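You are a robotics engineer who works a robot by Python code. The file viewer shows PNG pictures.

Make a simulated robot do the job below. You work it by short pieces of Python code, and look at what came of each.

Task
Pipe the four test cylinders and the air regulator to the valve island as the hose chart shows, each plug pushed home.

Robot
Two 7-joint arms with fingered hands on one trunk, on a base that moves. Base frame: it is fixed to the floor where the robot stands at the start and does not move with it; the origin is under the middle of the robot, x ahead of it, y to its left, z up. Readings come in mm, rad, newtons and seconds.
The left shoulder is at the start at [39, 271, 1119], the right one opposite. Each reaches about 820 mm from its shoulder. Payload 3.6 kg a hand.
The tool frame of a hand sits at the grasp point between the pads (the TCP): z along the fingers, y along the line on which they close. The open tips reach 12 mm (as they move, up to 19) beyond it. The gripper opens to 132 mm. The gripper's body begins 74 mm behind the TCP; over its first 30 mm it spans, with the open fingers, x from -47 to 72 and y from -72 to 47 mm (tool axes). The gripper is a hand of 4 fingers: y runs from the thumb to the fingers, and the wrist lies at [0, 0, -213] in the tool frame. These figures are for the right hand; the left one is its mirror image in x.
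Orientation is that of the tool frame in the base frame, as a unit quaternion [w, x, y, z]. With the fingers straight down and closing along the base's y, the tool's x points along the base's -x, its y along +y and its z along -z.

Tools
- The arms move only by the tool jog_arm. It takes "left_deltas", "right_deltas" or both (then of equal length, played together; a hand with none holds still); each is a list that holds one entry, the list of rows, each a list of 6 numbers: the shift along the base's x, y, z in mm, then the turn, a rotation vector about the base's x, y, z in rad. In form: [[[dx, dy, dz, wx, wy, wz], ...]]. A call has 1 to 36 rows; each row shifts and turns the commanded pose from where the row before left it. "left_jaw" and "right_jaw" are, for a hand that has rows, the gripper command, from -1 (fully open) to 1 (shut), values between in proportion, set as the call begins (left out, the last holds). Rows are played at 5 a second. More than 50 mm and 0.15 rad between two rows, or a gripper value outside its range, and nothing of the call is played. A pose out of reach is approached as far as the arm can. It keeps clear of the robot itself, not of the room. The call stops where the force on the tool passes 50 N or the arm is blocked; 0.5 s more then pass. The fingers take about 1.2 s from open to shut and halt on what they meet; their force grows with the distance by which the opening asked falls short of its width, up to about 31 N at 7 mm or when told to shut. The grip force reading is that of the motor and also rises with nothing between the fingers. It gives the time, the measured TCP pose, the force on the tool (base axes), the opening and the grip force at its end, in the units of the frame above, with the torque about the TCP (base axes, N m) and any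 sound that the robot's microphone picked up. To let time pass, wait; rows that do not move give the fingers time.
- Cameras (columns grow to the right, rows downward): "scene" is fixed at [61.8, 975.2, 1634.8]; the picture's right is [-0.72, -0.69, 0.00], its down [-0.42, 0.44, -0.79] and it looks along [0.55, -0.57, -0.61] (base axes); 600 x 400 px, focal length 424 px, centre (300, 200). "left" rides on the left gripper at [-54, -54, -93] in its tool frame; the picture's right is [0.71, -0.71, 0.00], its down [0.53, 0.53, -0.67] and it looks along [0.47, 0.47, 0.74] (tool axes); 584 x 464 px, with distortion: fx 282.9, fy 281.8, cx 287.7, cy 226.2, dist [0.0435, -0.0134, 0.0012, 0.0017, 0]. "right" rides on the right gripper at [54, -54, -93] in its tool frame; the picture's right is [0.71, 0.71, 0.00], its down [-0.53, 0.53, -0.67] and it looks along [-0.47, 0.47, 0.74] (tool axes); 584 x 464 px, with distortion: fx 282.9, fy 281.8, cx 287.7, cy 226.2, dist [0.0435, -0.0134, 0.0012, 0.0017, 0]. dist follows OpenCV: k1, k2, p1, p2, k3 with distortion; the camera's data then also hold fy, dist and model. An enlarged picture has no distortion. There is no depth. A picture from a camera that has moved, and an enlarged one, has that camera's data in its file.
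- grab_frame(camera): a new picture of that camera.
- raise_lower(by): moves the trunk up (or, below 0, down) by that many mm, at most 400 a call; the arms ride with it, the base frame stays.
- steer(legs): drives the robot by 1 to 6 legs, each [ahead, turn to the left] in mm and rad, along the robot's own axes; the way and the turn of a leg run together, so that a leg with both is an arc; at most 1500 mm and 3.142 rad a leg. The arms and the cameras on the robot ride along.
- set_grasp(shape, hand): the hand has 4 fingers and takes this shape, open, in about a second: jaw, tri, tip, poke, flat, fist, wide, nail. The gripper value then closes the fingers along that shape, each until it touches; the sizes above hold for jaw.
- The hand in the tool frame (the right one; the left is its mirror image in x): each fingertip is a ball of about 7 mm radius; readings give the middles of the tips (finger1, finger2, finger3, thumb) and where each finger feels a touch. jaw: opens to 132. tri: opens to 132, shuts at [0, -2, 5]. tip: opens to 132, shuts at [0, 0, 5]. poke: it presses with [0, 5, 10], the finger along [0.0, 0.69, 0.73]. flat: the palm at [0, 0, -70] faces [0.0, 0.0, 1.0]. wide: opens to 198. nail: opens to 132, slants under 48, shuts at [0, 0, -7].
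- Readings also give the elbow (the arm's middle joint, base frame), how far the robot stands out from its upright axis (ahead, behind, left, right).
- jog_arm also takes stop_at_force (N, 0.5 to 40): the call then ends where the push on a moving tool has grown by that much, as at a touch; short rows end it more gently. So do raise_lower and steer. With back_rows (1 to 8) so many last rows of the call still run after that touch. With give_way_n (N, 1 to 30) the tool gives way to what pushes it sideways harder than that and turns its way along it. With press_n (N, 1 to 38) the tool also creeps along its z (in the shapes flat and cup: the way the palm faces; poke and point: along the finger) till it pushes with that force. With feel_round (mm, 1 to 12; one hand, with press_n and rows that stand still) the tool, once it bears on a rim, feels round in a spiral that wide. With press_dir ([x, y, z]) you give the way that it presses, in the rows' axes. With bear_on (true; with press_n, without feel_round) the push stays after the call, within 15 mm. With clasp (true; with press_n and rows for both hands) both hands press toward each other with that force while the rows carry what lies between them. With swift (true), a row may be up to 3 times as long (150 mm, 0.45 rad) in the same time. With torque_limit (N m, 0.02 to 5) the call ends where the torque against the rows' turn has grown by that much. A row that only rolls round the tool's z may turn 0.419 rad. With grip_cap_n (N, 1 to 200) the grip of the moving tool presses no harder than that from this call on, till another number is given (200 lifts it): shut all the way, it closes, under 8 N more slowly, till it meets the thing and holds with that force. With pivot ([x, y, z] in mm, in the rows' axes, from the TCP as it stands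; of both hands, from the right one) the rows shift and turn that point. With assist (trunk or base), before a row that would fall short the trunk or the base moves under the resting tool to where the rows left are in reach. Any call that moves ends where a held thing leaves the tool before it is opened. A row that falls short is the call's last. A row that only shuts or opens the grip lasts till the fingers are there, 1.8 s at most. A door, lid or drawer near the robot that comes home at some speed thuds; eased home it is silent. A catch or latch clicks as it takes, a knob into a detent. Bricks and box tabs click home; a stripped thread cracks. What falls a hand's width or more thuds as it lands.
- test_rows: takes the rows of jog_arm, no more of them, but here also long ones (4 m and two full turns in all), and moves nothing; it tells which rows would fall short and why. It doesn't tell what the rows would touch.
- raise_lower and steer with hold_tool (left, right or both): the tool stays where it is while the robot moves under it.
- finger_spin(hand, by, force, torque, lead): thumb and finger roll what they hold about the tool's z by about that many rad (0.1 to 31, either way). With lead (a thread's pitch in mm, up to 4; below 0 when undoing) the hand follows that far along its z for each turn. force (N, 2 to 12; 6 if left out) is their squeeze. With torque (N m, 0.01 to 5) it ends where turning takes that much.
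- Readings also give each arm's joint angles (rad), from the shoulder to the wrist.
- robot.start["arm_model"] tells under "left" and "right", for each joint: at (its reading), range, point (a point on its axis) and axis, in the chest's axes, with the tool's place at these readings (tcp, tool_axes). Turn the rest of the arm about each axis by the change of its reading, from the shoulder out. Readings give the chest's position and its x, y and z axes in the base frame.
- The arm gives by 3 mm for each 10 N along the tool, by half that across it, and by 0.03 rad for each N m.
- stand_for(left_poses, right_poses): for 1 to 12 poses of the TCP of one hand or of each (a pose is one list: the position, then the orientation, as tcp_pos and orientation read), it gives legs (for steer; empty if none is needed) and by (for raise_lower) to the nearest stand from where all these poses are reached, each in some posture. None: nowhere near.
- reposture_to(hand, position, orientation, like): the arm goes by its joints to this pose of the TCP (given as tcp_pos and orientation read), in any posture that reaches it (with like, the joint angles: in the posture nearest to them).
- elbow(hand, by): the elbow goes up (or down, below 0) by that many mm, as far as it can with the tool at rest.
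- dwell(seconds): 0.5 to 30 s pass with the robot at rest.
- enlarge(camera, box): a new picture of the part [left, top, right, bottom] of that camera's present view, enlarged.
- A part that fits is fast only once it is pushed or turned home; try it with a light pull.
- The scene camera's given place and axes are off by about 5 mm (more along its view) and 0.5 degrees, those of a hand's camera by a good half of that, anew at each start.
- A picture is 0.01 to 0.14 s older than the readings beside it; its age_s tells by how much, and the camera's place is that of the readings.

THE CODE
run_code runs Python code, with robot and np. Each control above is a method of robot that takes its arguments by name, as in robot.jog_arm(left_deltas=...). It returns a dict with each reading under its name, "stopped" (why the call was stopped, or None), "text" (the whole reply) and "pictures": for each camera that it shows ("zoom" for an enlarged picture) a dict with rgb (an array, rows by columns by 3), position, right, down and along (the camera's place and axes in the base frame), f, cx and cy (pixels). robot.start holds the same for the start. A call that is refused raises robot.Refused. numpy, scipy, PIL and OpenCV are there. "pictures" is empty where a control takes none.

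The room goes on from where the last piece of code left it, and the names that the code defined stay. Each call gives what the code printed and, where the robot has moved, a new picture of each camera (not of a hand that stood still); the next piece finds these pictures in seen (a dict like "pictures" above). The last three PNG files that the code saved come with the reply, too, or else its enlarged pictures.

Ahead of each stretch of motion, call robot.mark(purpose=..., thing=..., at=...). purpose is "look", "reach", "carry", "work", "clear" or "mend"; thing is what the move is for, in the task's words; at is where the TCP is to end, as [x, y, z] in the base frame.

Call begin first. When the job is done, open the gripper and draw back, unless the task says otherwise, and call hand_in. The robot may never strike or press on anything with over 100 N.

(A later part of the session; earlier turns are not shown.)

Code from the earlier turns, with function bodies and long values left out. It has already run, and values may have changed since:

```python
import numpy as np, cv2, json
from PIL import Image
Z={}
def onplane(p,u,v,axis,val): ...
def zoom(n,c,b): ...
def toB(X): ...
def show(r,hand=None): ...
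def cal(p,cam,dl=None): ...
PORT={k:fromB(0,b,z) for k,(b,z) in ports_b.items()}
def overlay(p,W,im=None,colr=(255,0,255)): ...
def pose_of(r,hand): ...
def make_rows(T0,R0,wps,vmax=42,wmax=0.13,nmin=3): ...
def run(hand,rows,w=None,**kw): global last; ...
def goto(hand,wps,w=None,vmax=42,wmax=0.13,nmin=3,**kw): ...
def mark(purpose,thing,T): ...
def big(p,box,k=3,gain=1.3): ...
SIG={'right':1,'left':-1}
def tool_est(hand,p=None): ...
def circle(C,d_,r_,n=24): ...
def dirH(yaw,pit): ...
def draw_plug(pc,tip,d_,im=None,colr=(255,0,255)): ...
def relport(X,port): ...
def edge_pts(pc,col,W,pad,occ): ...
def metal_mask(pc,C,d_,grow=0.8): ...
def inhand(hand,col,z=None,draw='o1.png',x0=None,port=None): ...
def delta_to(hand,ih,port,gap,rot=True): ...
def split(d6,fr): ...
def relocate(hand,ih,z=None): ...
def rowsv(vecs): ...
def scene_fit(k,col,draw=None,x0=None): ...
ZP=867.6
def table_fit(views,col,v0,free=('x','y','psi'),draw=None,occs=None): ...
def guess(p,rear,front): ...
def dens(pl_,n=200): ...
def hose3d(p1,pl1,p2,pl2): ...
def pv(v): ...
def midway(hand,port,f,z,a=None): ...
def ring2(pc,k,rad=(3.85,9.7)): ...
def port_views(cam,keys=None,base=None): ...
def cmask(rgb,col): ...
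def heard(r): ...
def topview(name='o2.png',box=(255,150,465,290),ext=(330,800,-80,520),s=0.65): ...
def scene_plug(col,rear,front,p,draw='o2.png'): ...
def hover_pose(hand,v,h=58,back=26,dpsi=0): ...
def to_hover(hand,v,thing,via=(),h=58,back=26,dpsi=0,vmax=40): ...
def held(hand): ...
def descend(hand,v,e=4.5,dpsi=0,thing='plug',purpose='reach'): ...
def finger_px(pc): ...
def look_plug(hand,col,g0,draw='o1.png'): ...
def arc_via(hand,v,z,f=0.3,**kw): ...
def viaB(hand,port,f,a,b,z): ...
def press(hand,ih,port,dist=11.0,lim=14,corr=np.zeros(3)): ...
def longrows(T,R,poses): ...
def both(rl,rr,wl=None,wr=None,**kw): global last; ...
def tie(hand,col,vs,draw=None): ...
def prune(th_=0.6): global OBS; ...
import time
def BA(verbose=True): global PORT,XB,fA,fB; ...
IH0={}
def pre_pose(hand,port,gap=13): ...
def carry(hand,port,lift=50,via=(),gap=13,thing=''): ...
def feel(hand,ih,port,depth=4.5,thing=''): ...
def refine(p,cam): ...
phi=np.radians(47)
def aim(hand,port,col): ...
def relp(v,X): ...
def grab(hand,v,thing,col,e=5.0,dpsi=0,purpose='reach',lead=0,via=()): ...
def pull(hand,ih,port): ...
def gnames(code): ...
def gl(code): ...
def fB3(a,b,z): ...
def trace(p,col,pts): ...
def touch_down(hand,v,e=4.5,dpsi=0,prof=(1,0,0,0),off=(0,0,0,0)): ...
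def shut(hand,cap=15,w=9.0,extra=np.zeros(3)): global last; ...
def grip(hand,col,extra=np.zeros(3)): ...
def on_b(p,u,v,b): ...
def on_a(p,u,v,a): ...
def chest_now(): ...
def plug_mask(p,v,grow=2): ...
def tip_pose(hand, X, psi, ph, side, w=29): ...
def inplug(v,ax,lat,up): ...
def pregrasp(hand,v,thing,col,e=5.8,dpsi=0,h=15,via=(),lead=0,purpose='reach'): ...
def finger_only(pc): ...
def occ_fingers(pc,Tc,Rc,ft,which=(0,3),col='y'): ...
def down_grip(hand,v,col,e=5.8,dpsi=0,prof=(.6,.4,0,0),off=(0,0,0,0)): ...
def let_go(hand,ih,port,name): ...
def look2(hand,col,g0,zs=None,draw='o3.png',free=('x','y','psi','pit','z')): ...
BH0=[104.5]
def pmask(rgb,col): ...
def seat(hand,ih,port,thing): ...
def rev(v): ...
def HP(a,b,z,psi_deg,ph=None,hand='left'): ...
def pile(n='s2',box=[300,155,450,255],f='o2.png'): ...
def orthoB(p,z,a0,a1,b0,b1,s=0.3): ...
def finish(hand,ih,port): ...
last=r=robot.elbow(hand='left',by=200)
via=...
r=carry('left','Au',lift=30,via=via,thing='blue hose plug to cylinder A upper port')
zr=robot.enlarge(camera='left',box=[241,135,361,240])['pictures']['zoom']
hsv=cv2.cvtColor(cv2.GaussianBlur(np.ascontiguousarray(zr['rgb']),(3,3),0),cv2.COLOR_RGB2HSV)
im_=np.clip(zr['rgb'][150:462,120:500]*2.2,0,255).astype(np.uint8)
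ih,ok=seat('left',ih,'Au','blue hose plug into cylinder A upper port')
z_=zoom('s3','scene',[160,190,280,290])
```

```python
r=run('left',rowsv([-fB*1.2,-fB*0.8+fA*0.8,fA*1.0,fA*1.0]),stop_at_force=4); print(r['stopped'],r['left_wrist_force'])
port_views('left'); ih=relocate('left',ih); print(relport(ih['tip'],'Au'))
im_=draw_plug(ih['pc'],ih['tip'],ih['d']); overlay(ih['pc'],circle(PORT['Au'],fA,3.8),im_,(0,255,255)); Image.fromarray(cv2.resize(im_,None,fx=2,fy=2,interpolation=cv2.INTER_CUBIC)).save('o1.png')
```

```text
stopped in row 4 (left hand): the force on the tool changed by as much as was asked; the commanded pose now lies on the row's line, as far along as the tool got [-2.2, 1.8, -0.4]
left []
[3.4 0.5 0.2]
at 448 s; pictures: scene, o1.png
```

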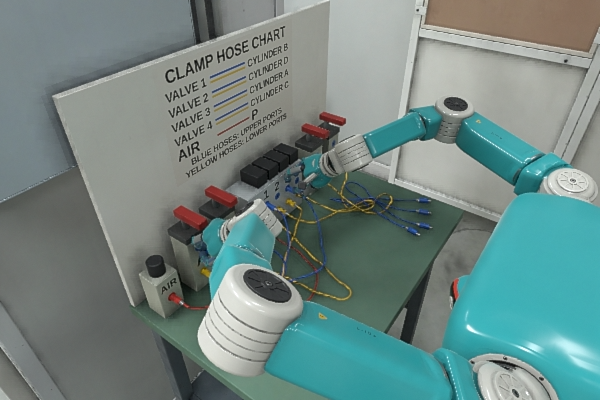

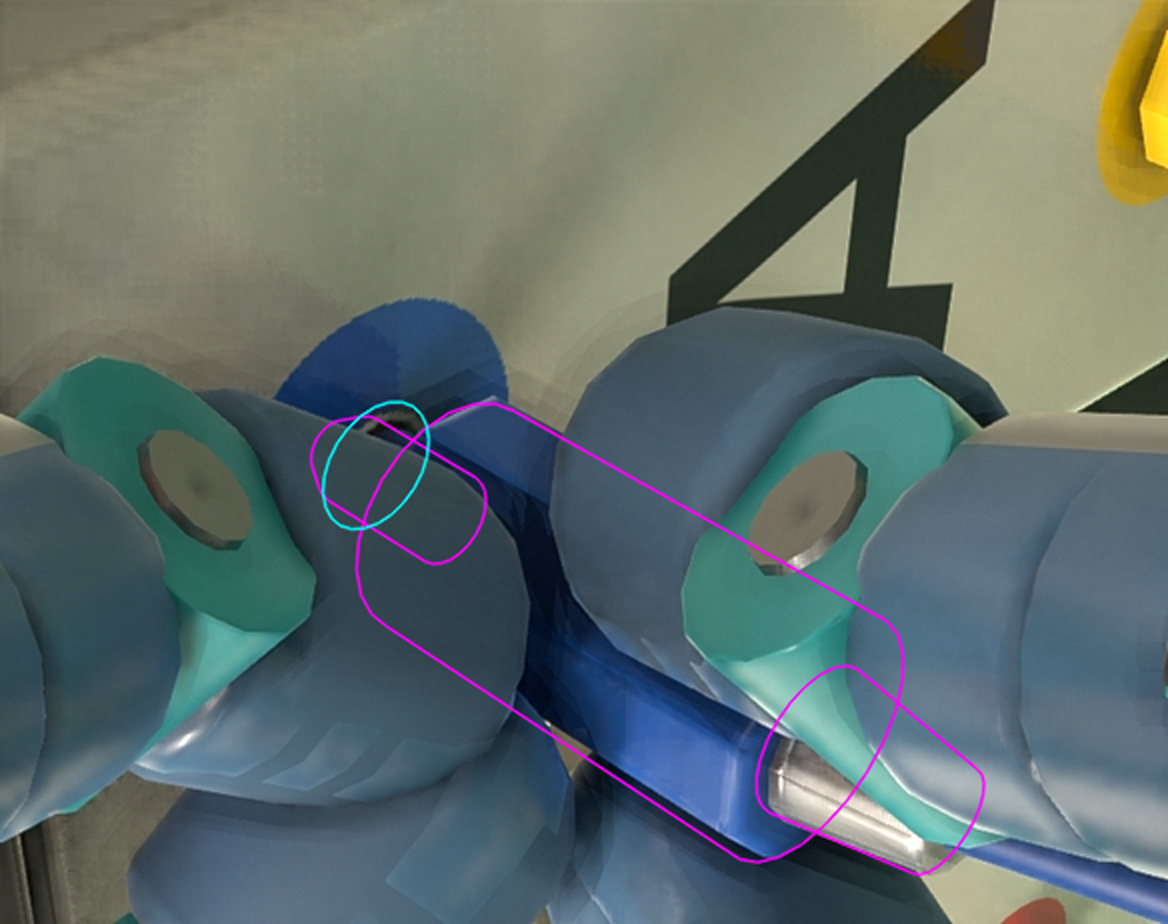

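```python
ih=press('left',ih,'Au',dist=13.0,lim=18,corr=fB*0.7)
if ih['snap']: ih=pull('left',ih,'Au')
z_=zoom('s3','scene',[160,190,280,290]); Image.fromarray(big(z_,[0,0,z_['rgb'].shape[1],z_['rgb'].shape[0]],2,1.1)).save('o2.png')
```

```text
press: None F [-12.   -0.7  -1. ] ['heard: snap'] gf 15.0 [[13.6, 0.8, 5.6], [-0.1, -14.4, 4.3]]
left []
tip rel port [9.8 0.8 0.9]
left []
pull: F [ 3.4 -0.3 -0.9] along 3.3 [] tip rel port [8.7 1.1 1.2] room 16.2
at 452 s; pictures: scene, left, o1.png, o2.png
```

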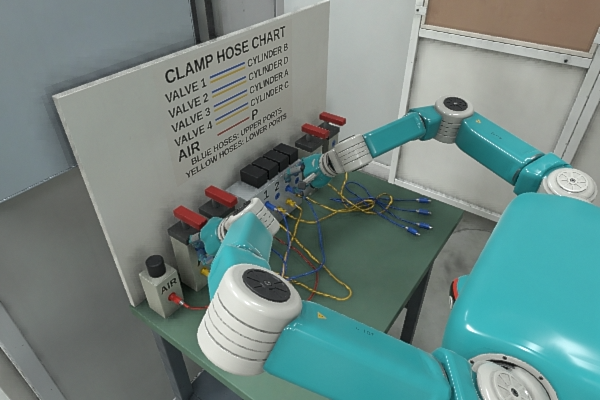

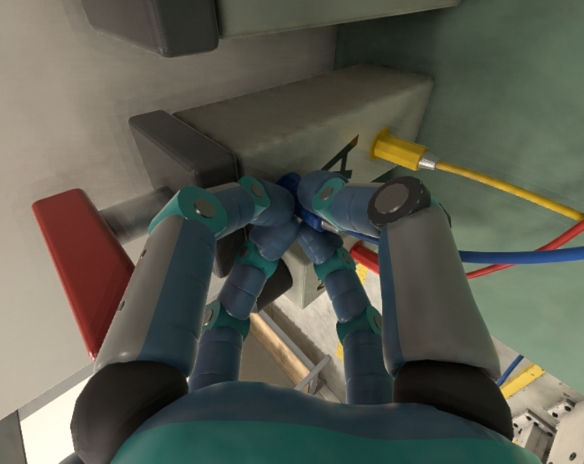

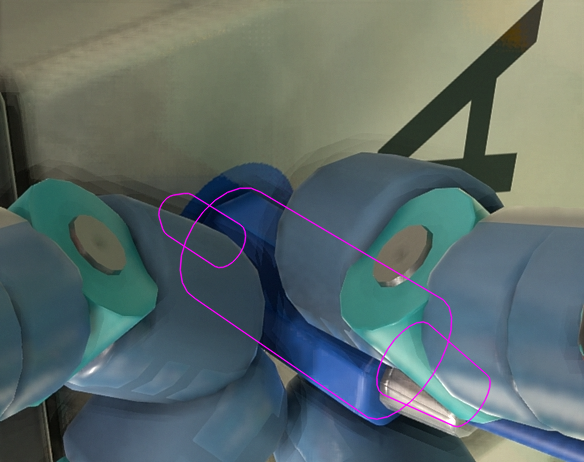

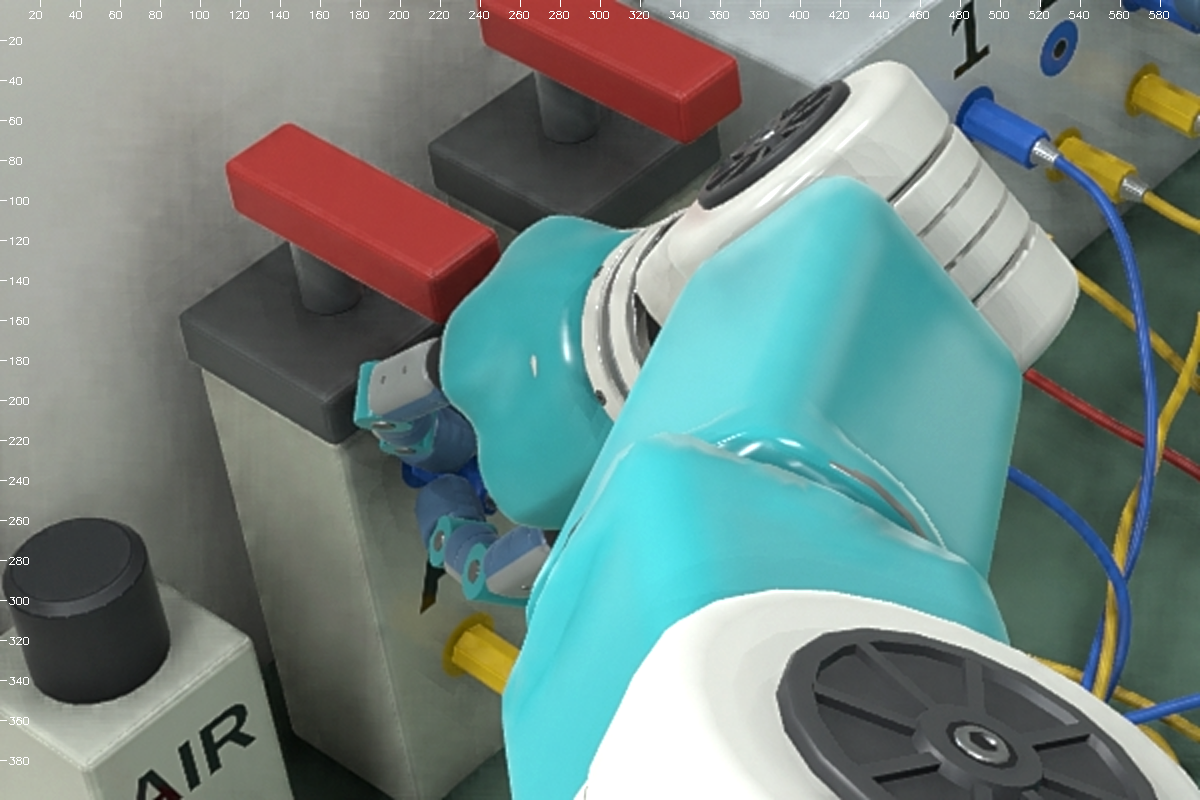

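```python
let_go('left',ih,'Au','BH1a')
T_,R_=pose_of(last,'left'); wps=[(fB3(-110,300,185),R_),HP(-235,470,185,-12)]
t=robot.test_rows(left_deltas=[make_rows(T_,R_,wps,40)])['text'][:200]; print(t)
mark('clear','left hand clear of the hoses',wps[-1][0]); r=goto('left',wps,vmax=40); show(r,'left')
sc=cal(robot.grab_frame(camera='scene')['pictures']['scene'],'scene')
print('wall foot',[toB(onplane(sc,u_,v_,2,0)).round().tolist() for u_,v_ in ((345,165),(400,187),(450,207),(495,222))])
z_=zoom('s2','scene',[320,165,450,250]); Image.fromarray(big(z_,[0,0,z_['rgb'].shape[1],z_['rgb'].shape[0]],2,1.1)).save('o2.png')
z_=zoom('s3','scene',[150,150,390,330]); Image.fromarray(big(z_,[0,0,z_['rgb'].shape[1],z_['rgb'].shape[0]],2,1.1)).save('o1.png')
```

```text
slide None [6.5, 0.1, -0.2]
let go: None [-0.4, 0.4, 0.1] [] 29.0
every row is in reach
left fingertips at the last pose, as now bent (base frame): [[452.0, 783.0, 1063.0], [458.0, 810.0, 1063.0], [439.0, 815.0, 1042.0], [433.0, 786.0, 1042.0]]
stopped: None t 456.8
left tcp [441.9, 799.6, 1054.8] B [-230.6  467.5  194.8] F [0.7, -1.0, -0.6] w 29.2 gf 0.1 q [2.225, 2.08, -1.946, 2.278, -1.494, 0.848, -2.046] elb [16.2, 929.6, 1171.0]
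   tips [[-21.3, -0.3, 5.7], [-0.4, 21.4, 5.3], [21.7, 0.4, 5.1], [-0.5, -20.7, 5.2]] []
wall foot [[667.0, -1529.0, -860.0], [237.0, -1516.0, -860.0], [-104.0, -1506.0, -860.0], [-369.0, -1526.0, -860.0]]
at 457 s; pictures: scene, left, o2.png, o1.png
```

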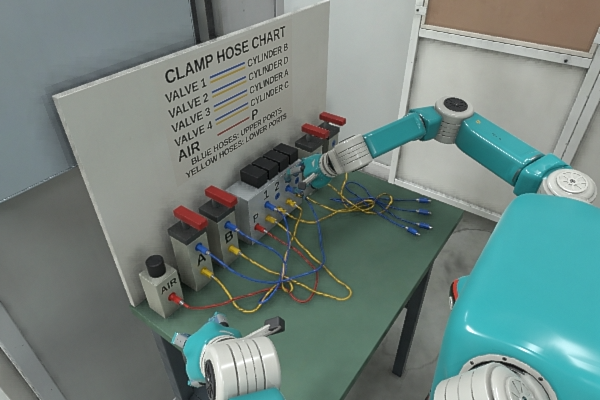

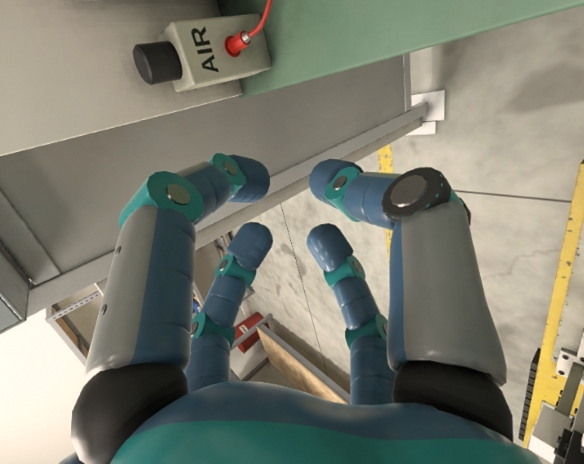

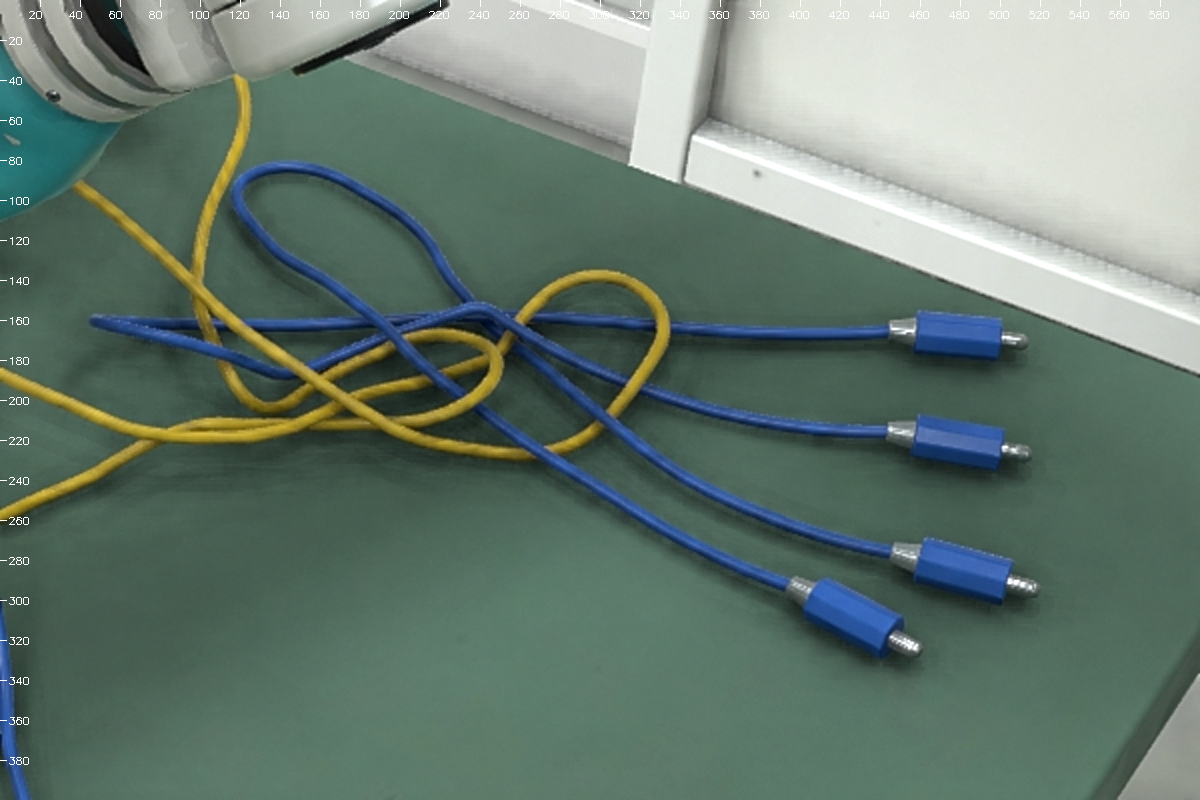

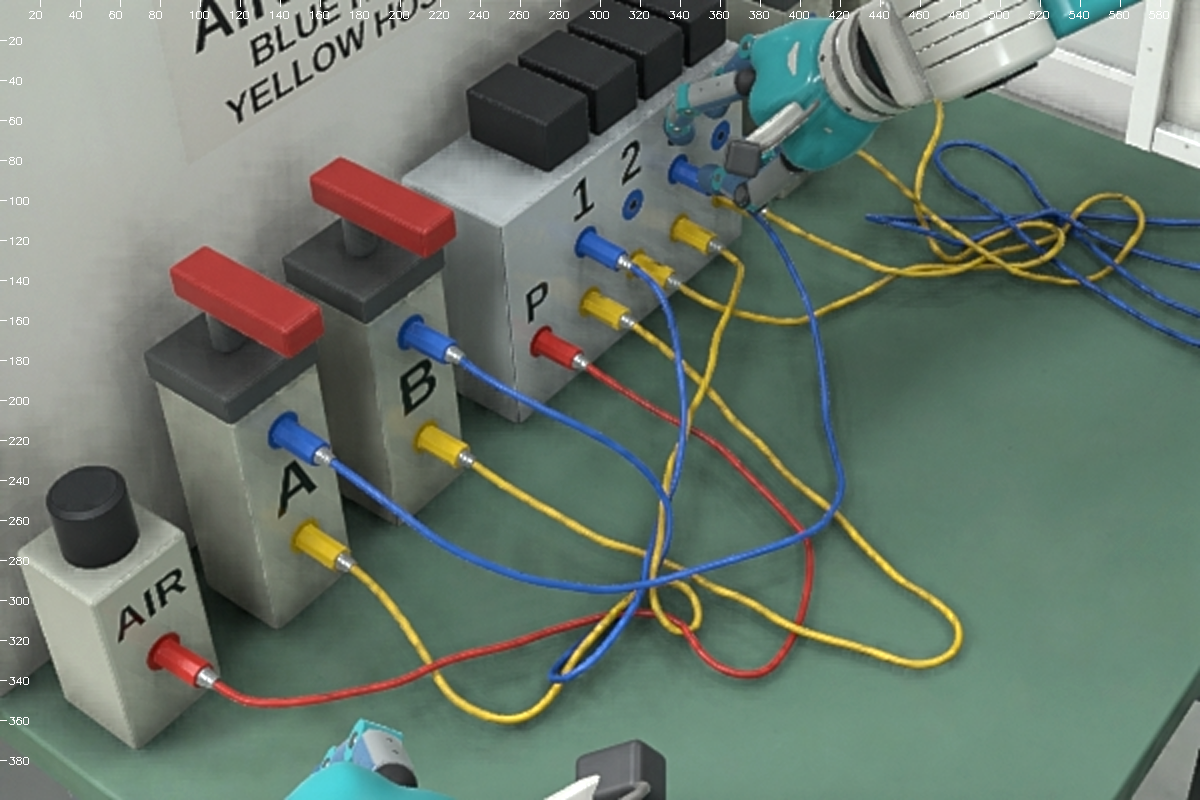

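```python
import inspect
p=robot.grab_frame(camera='scene')['pictures']['scene']
Image.fromarray(big(p,[0,0,600,400],2,1.1)).save('o1.png')
pile('s2',[320,165,450,250],'o2.png')
zoom('s3','scene',[230,90,470,250]); Image.fromarray(big(Z['s3'],[0,0,600,400],2,1.1)).save('o3.png')
print(pose_of(last,'right'), toB(pose_of(last,'right')[0]), last['right_elbow'], last['right_joint angles'])
```

```text
(array([708.7, 322.1, 992.3]), array([[ 0.4,  0.6,  0.7],
       [ 0.8, -0.6,  0.1],
       [ 0.5,  0.5, -0.7]])) [-29.5 -41.1 132.3] [467.3, 20.5, 1147.8] [1.658, 0.789, -1.358, 1.684, 0.894, -1.279, 2.171]
at 457 s; pictures: o1.png, o2.png, o3.png
```

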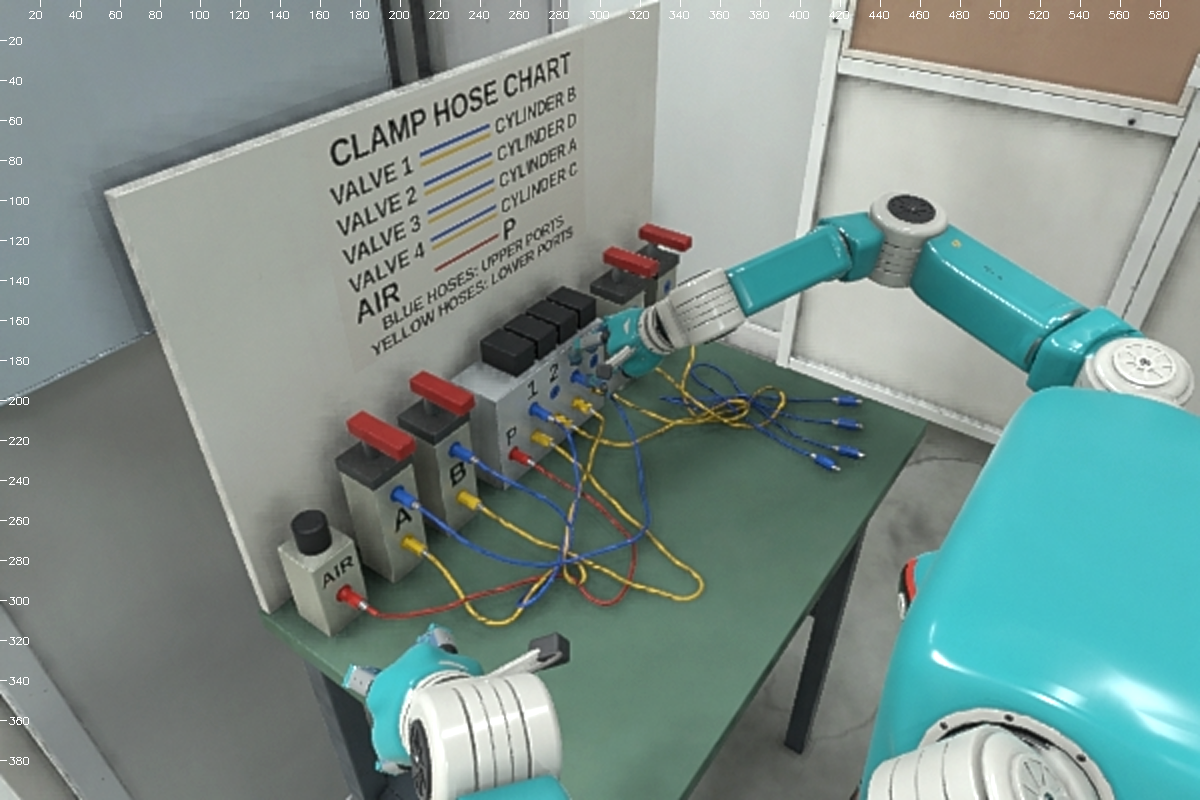

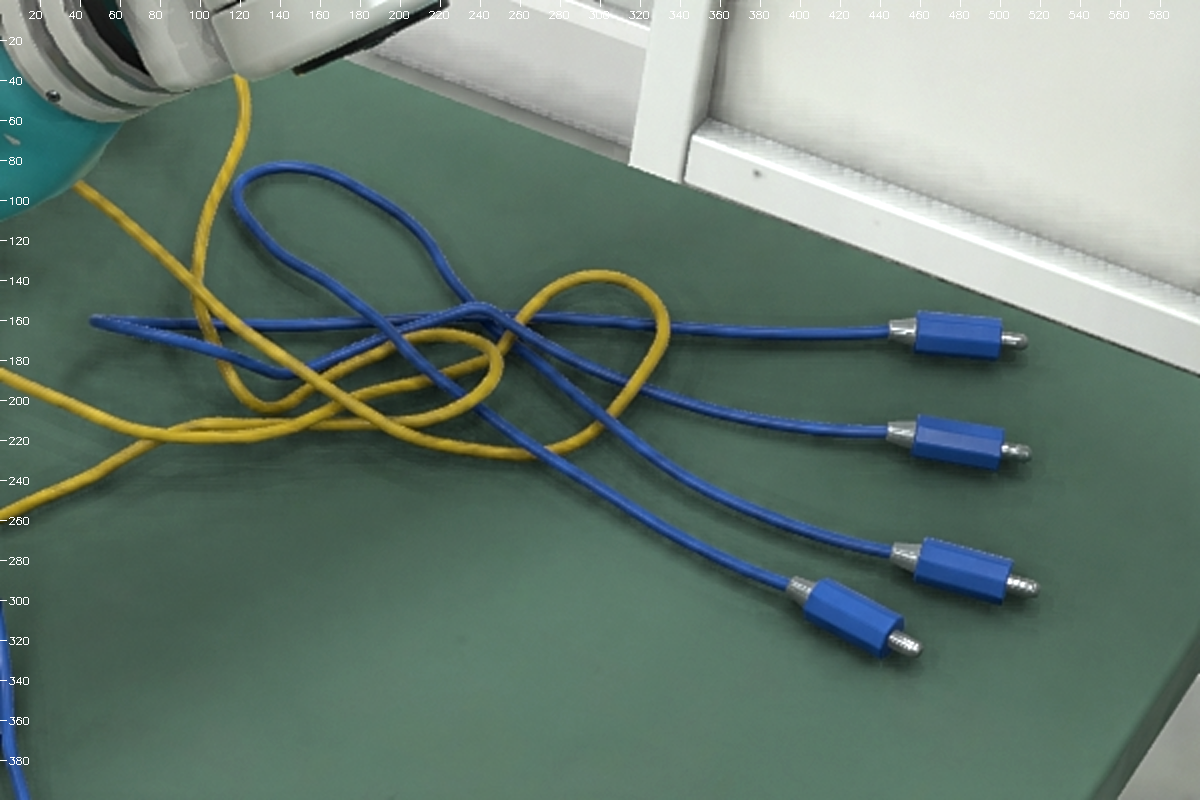

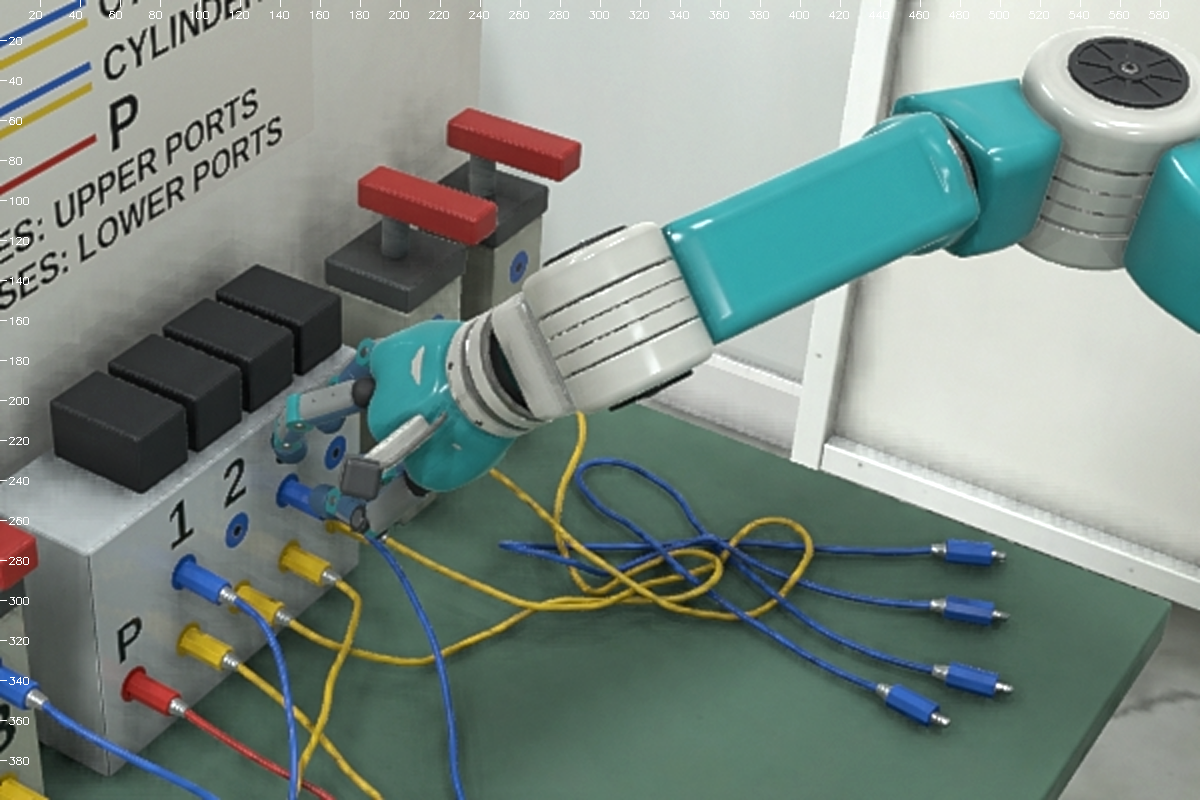

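```python
zoom('s4','scene',[355,188,395,215]); Image.fromarray(big(Z['s4'],[0,0,600,400],2,1.2)).save('o1.png')
pc=cal(Z['s2'],'scene')
V={}
for n,(r_,f_) in dict(p3=((408,297),(446,318)),p5=((458,218),(501,224)),p6=((458,166),(501,170)),p4=((460,279),(503,291))).items():
    V[n]=scene_plug('b',r_,f_,pc,draw='o2.png')
print(SIG,phi,np.degrees(phi))
```

```text
scene {'z': 867.6, 'pit': 0.0, 'roll': -7.41, 'x': 445.56, 'y': 146.16, 'psi': 181.26, 'med': 0.1, 'n': 97.0} B [-313.7 -180.6    7.6]
scene {'z': 867.6, 'pit': 0.0, 'roll': 5.75, 'x': 466.28, 'y': 54.41, 'psi': -152.12, 'med': 0.13, 'n': 100.0} B [-305.3 -274.3    7.6]
scene {'z': 867.6, 'pit': 0.0, 'roll': -40.72, 'x': 494.88, 'y': 7.55, 'psi': -144.89, 'med': 0.12, 'n': 97.0} B [-283.2 -324.6    7.6]
scene {'z': 867.6, 'pit': 0.0, 'roll': 13.75, 'x': 433.48, 'y': 105.8, 'psi': -160.1, 'med': 0.1, 'n': 96.0} B [-331.  -219.     7.6]
{'right': 1, 'left': -1} 0.8203047484373349 47.0
at 457 s; pictures: o1.png, o2.png
```

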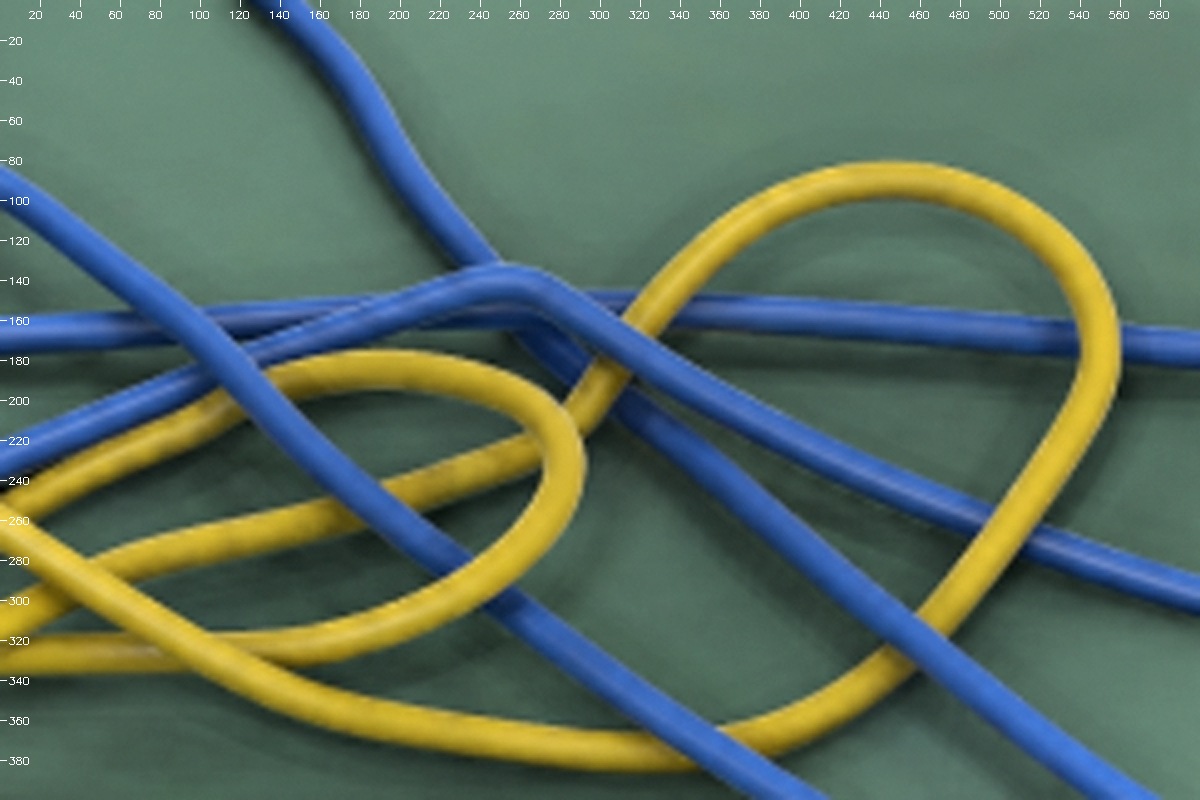

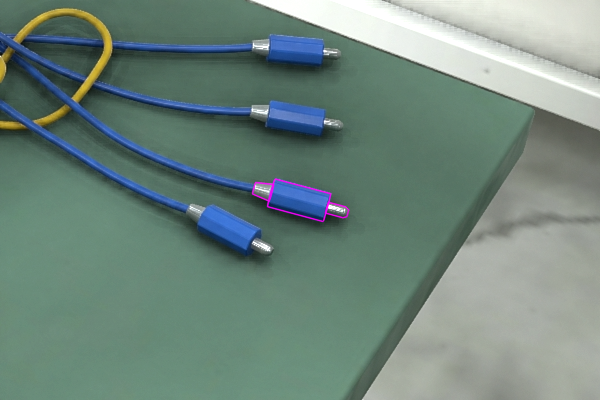

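```python
v=V['p4']
via=[HP(-70,-55,160,18,hand='right'),HP(-150,-95,160,70,hand='right'),HP(-245,-165,120,140,hand='right')]
Th,Rh=hover_pose('right',v,56,24,0)
rows=make_rows(*pose_of(last,'right'),via+[(Th,Rh)],40); print(len(rows))
print(robot.test_rows(right_deltas=[rows[:36]])['text'])
```

```text
28
every row is in reach
right fingertips at the last pose, as now bent (base frame): [[451.0, 95.0, 943.0], [441.0, 123.0, 943.0], [460.0, 130.0, 922.0], [469.0, 102.0, 921.0]]
at 457 s; pictures: scene
```

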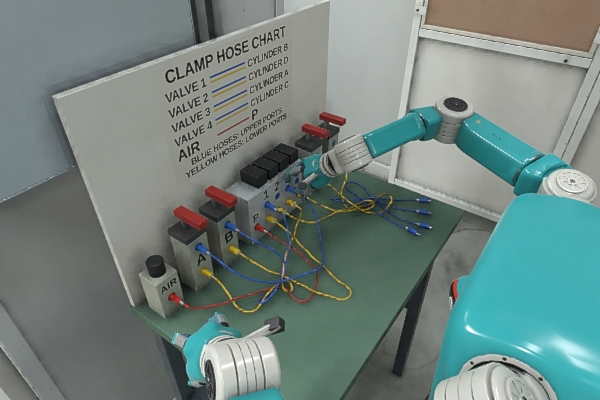

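```python
thing='blue hose plug for cylinder D'
r=to_hover('right',v,thing,via=via,h=56,back=24)
print(last['right_elbow'],last['right_joint angles'])
time.sleep(0.3)
v2=look_plug('right','b',v,draw='o1.png')
```

```text
stopped: None t 463.0
right tcp [460.3, 113.4, 936.2] B [-303.4 -215.1   76.2] F [0.9, -0.5, 0.1] w 27.9 gf 0.1 q [1.529, 1.047, -1.468, 1.641, 2.232, -2.011, -1.595] elb [436.9, -59.4, 1130.9]
   tips [[21.1, 0.3, 5.3], [-0.1, 20.6, 4.7], [-20.9, -0.2, 4.9], [0.5, -21.5, 6.0]] []
[436.9, -59.4, 1130.9] [1.529, 1.047, -1.468, 1.641, 2.232, -2.011, -1.595]
{'z': 867.6, 'pit': 0.0, 'roll': -24.54, 'x': 432.49, 'y': 103.86, 'psi': -161.21, 'med': 0.08, 'n': 300.0} B [-332.2 -220.8    7.6]
at 463 s; pictures: scene, right, o1.png
```

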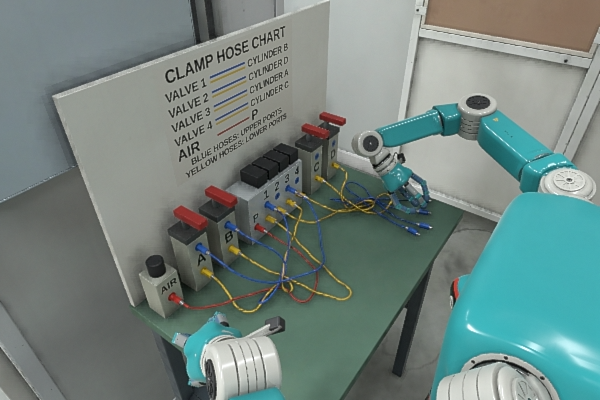

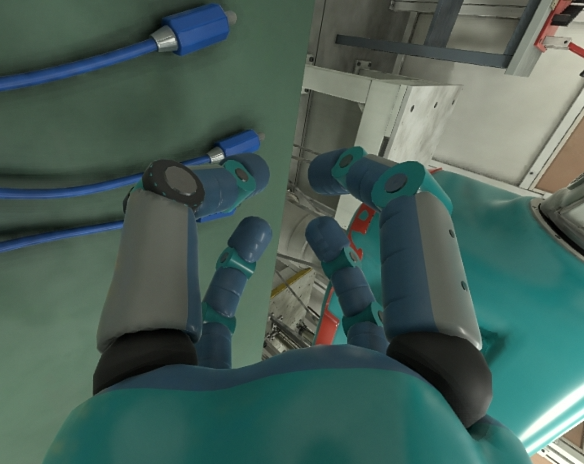

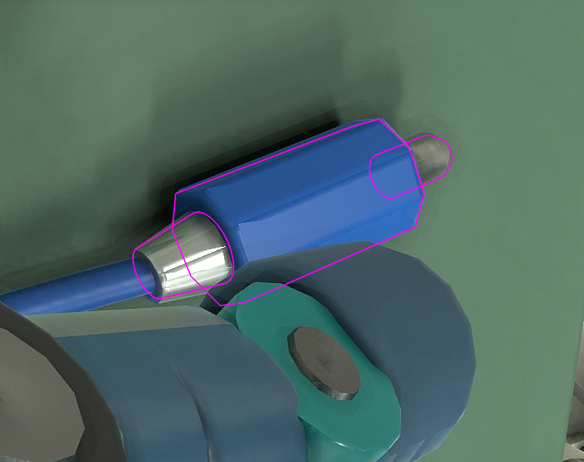

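```python
r=pregrasp('right',v2,thing,'b',h=14,lead=-5)
print(r['stopped'],r['right_wrist_force'])
time.sleep(0.3)
v3=look_plug('right','b',v2,draw='o1.png')
```

```text
None [0.3, -0.4, 0.3]
{'z': 867.6, 'pit': 0.0, 'roll': -18.76, 'x': 433.77, 'y': 105.67, 'psi': -160.88, 'med': 0.05, 'n': 269.0} B [-330.7 -219.2    7.6]
at 465 s; pictures: scene, right, o1.png
```

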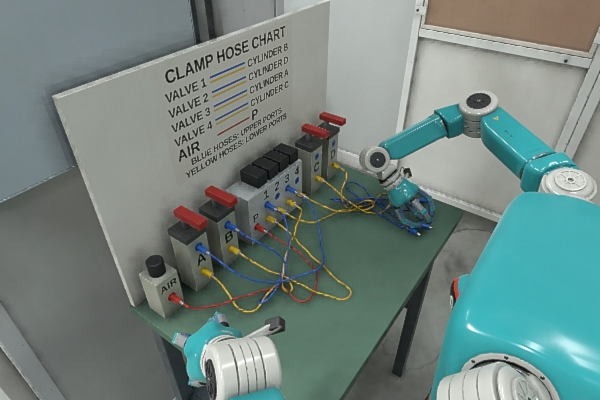

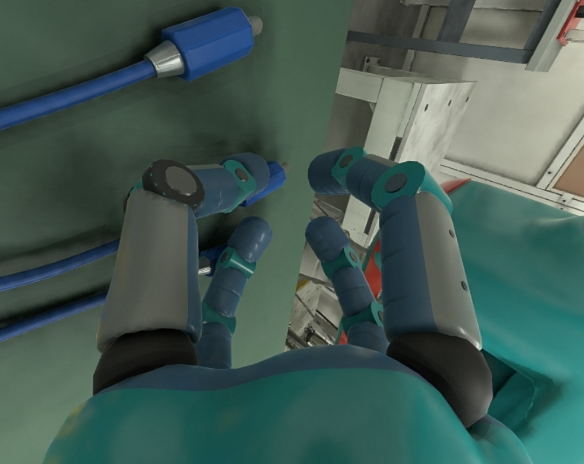

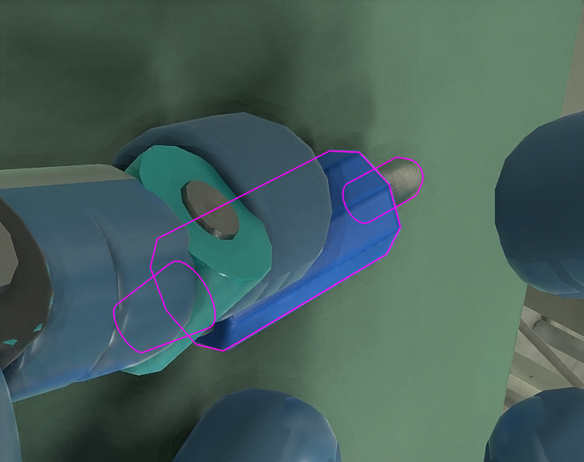

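```python
ok=down_grip('right',v3,'b'); print(ok)
```

```text
stopped in row 4 (right hand): the force on the tool changed by as much as was asked; the commanded pose now lies on the row's line, as far along as the tool got []
down: axial 0.7 lateral 0.3 up 7.2 F [0.1, 0.0, 0.0] touch [None, None, [-44.0, -0.7, -9.4], None] rear tips z [874.  873.4]
tips [[0.5, -14.2, 6.4], [1.5, 16.0, 5.8]] [1.552, 1.082, -1.651, 1.756, 2.213, -1.813, -1.621] [429.4, -71.1, 1136.9]
not shut: check
False
at 466 s; pictures: scene, right
```

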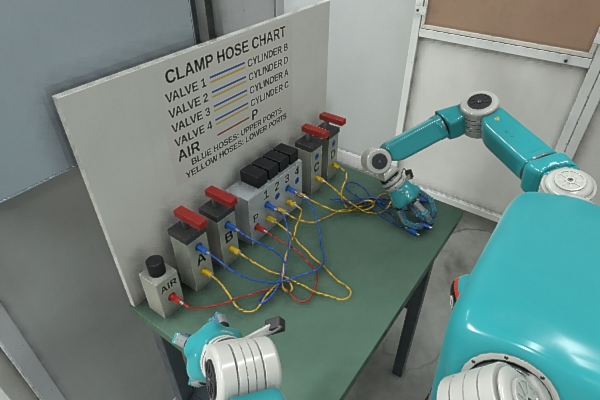

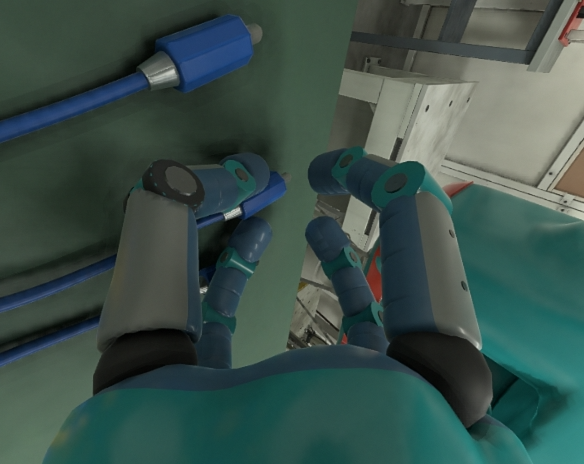

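```python
Te,Re=tool_est('right'); X=Te+Re@np.array([-44,-0.7,-9.4]); print(toB(X),relp(v3,X[None]))
zoom('s2','scene',[380,185,450,245]); Image.fromarray(big(Z['s2'],[0,0,600,400],2,1.1)).save('o1.png')
zoom('h','right',[100,120,340,380]); Image.fromarray(big(Z['h'],[0,0,584,464],2,1.3)).save('o2.png')
print(relp(v3,np.array([[V['p5']['x'],V['p5']['y'],ZP],[V['p3']['x'],V['p3']['y'],ZP]])))
```

```text
[-308.1 -183.9   11.6] [[-21.5 -30.1   4. ]]
[[ -6.2  59.1   0. ]
 [-16.7 -34.4   0. ]]
at 466 s; pictures: o1.png, o2.png
```

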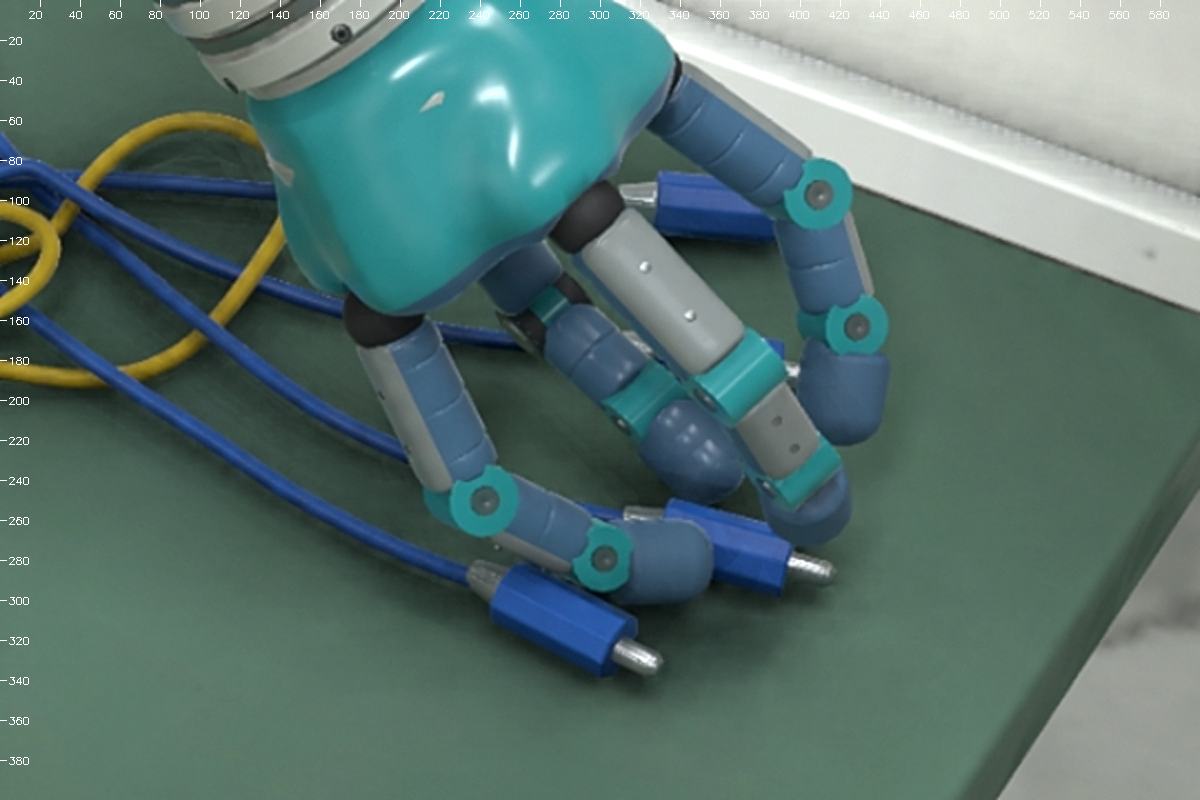

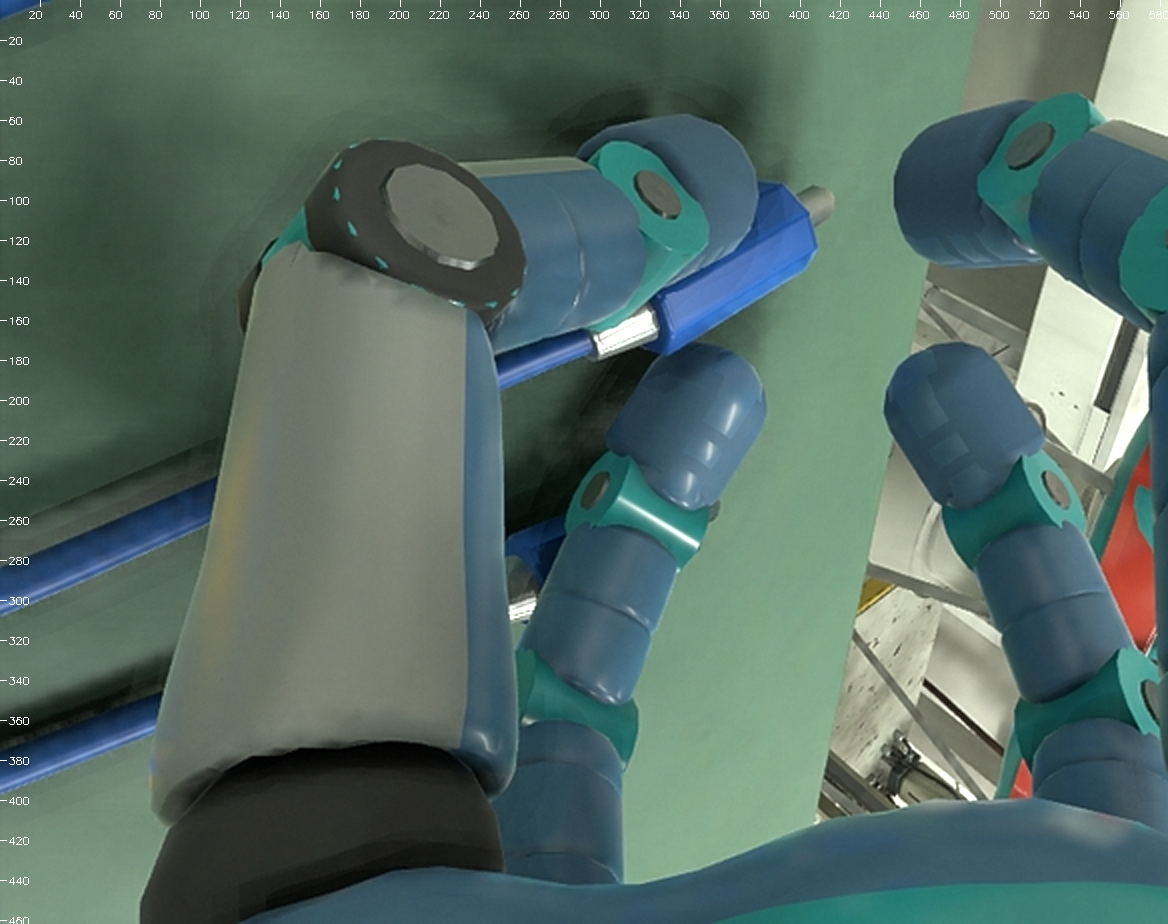

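```python
ok=down_grip('right',v3,'b',prof=(0,0,0,0)); print(ok)
```

```text
stopped in row 4 (right hand): the force on the tool changed by as much as was asked; the commanded pose now lies on the row's line, as far along as the tool got []
down: axial 0.8 lateral 1.7 up 5.1 F [0.4, 0.3, 0.4] touch [None, None, [-44.7, 0.0, -12.0], None] rear tips z [871.9 871.3]
tips [[0.5, -12.8, 4.3], [1.5, 17.4, 3.7]] [1.546, 1.082, -1.651, 1.754, 2.208, -1.812, -1.625] [434.5, -70.8, 1136.9]
not shut: check
False
at 467 s; pictures: scene
```

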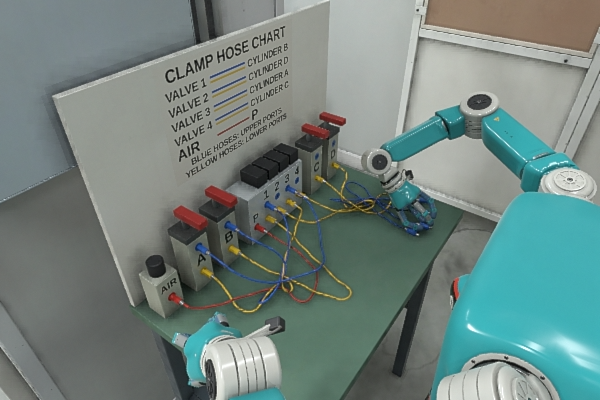

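```python
Te,Re=tool_est('right'); X=Te+Re@np.array([-44.7,0,-12]); print(toB(X),relp(v3,X[None]))
zoom('s2','scene',[395,210,435,240]); Image.fromarray(big(Z['s2'],[0,0,600,400],2,1.1)).save('o1.png')
v_=scene_plug('b',(408,297),(446,318),pc,draw='o2.png'); print(relp(v3,np.array([[v_['x'],v_['y'],ZP]])))
```

```text
[-306.1 -184.    11.3] [[-23.4 -29.6   3.7]]
scene {'z': 867.6, 'pit': 0.0, 'roll': 25.75, 'x': 445.62, 'y': 149.6, 'psi': 181.94, 'med': 0.14, 'n': 100.0} B [-313.1 -177.2    7.6]
[[-17.8 -37.6   0. ]]
at 467 s; pictures: o1.png, o2.png
```

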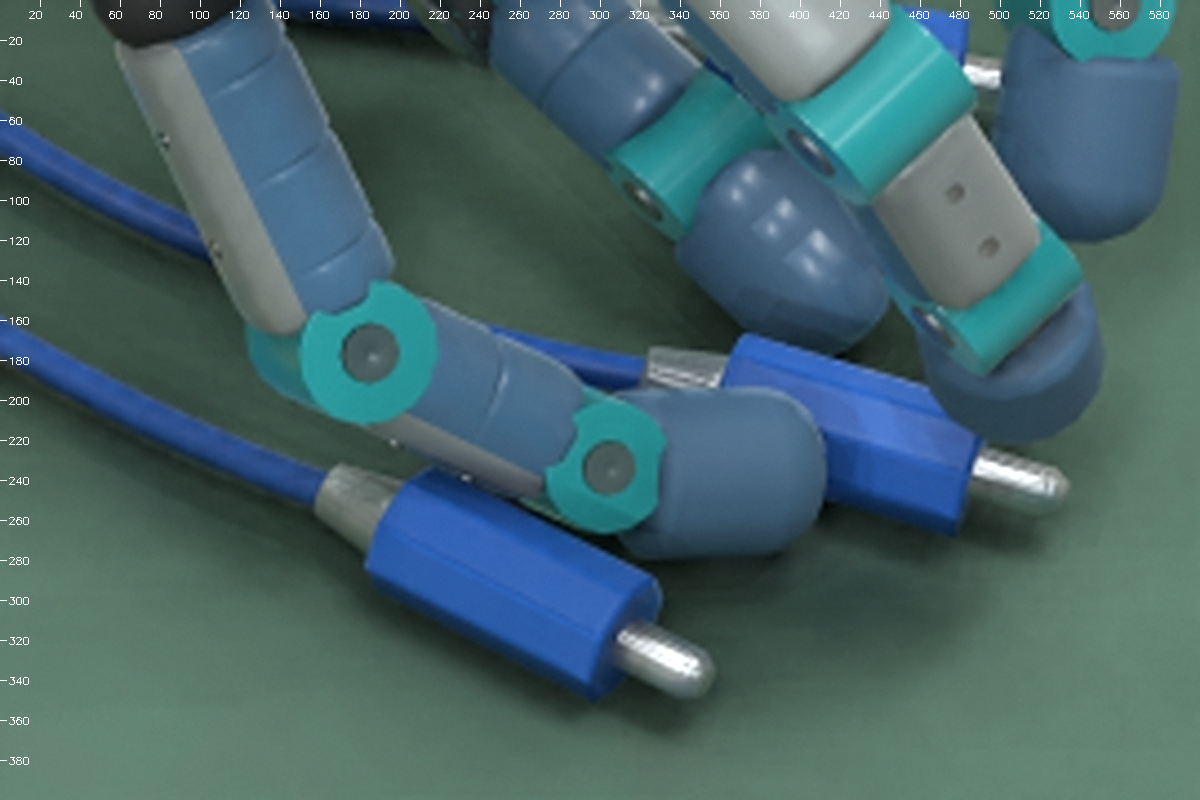

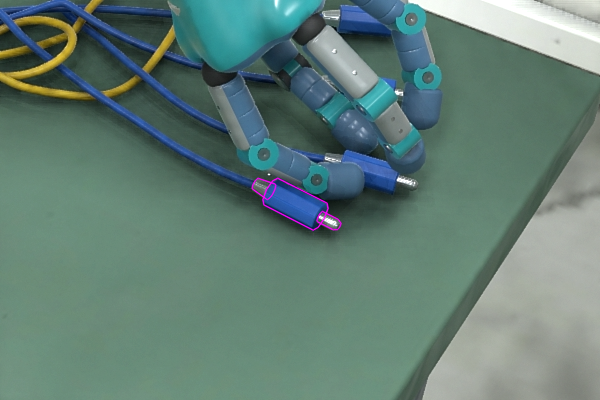

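```python
d_=dirH(v3['psi'],0); l_=np.array([-d_[1],d_[0],0])
r=run('right',rowsv([-l_*1.6,-l_*1.6,l_*0.5+[0,0,-0.8],l_*0.5+[0,0,-0.8]]+[[0,0,-0.9]]*5),stop_at_force=3)
Te,Re=tool_est('right'); tp=relp(v3,Te+np.array(last['right_fingertips'])@Re.T); print(r['stopped'],r['right_wrist_force'],r.get('right_touch'),tp[2:].round(1))
if tp[2:,2].mean()<2.2 and abs(tp[2:,1].mean())<2.5:
    ok=grip('right','b'); print(ok)
```

```text
stopped in row 7 (right hand): the force on the tool changed by as much as was asked; the commanded pose now lies on the row's line, as far along as the tool got [0.4, 0.0, 0.3] None [[  1.2 -17.8   0.6]
 [  2.   13.3   0.8]]
shut: w 15.7 gf 15.1 tips [[6.6, 1.2, 1.1], [0.3, 4.5, 0.2], [-15.7, -0.1, 4.6], [0.2, -10.9, 4.2]] F [0.7, 1.0, 1.0] [None, None, [-14.1, -1.6, 5.5], [-3.8, -9.7, 5.4]]
False
at 471 s; pictures: scene, right
```

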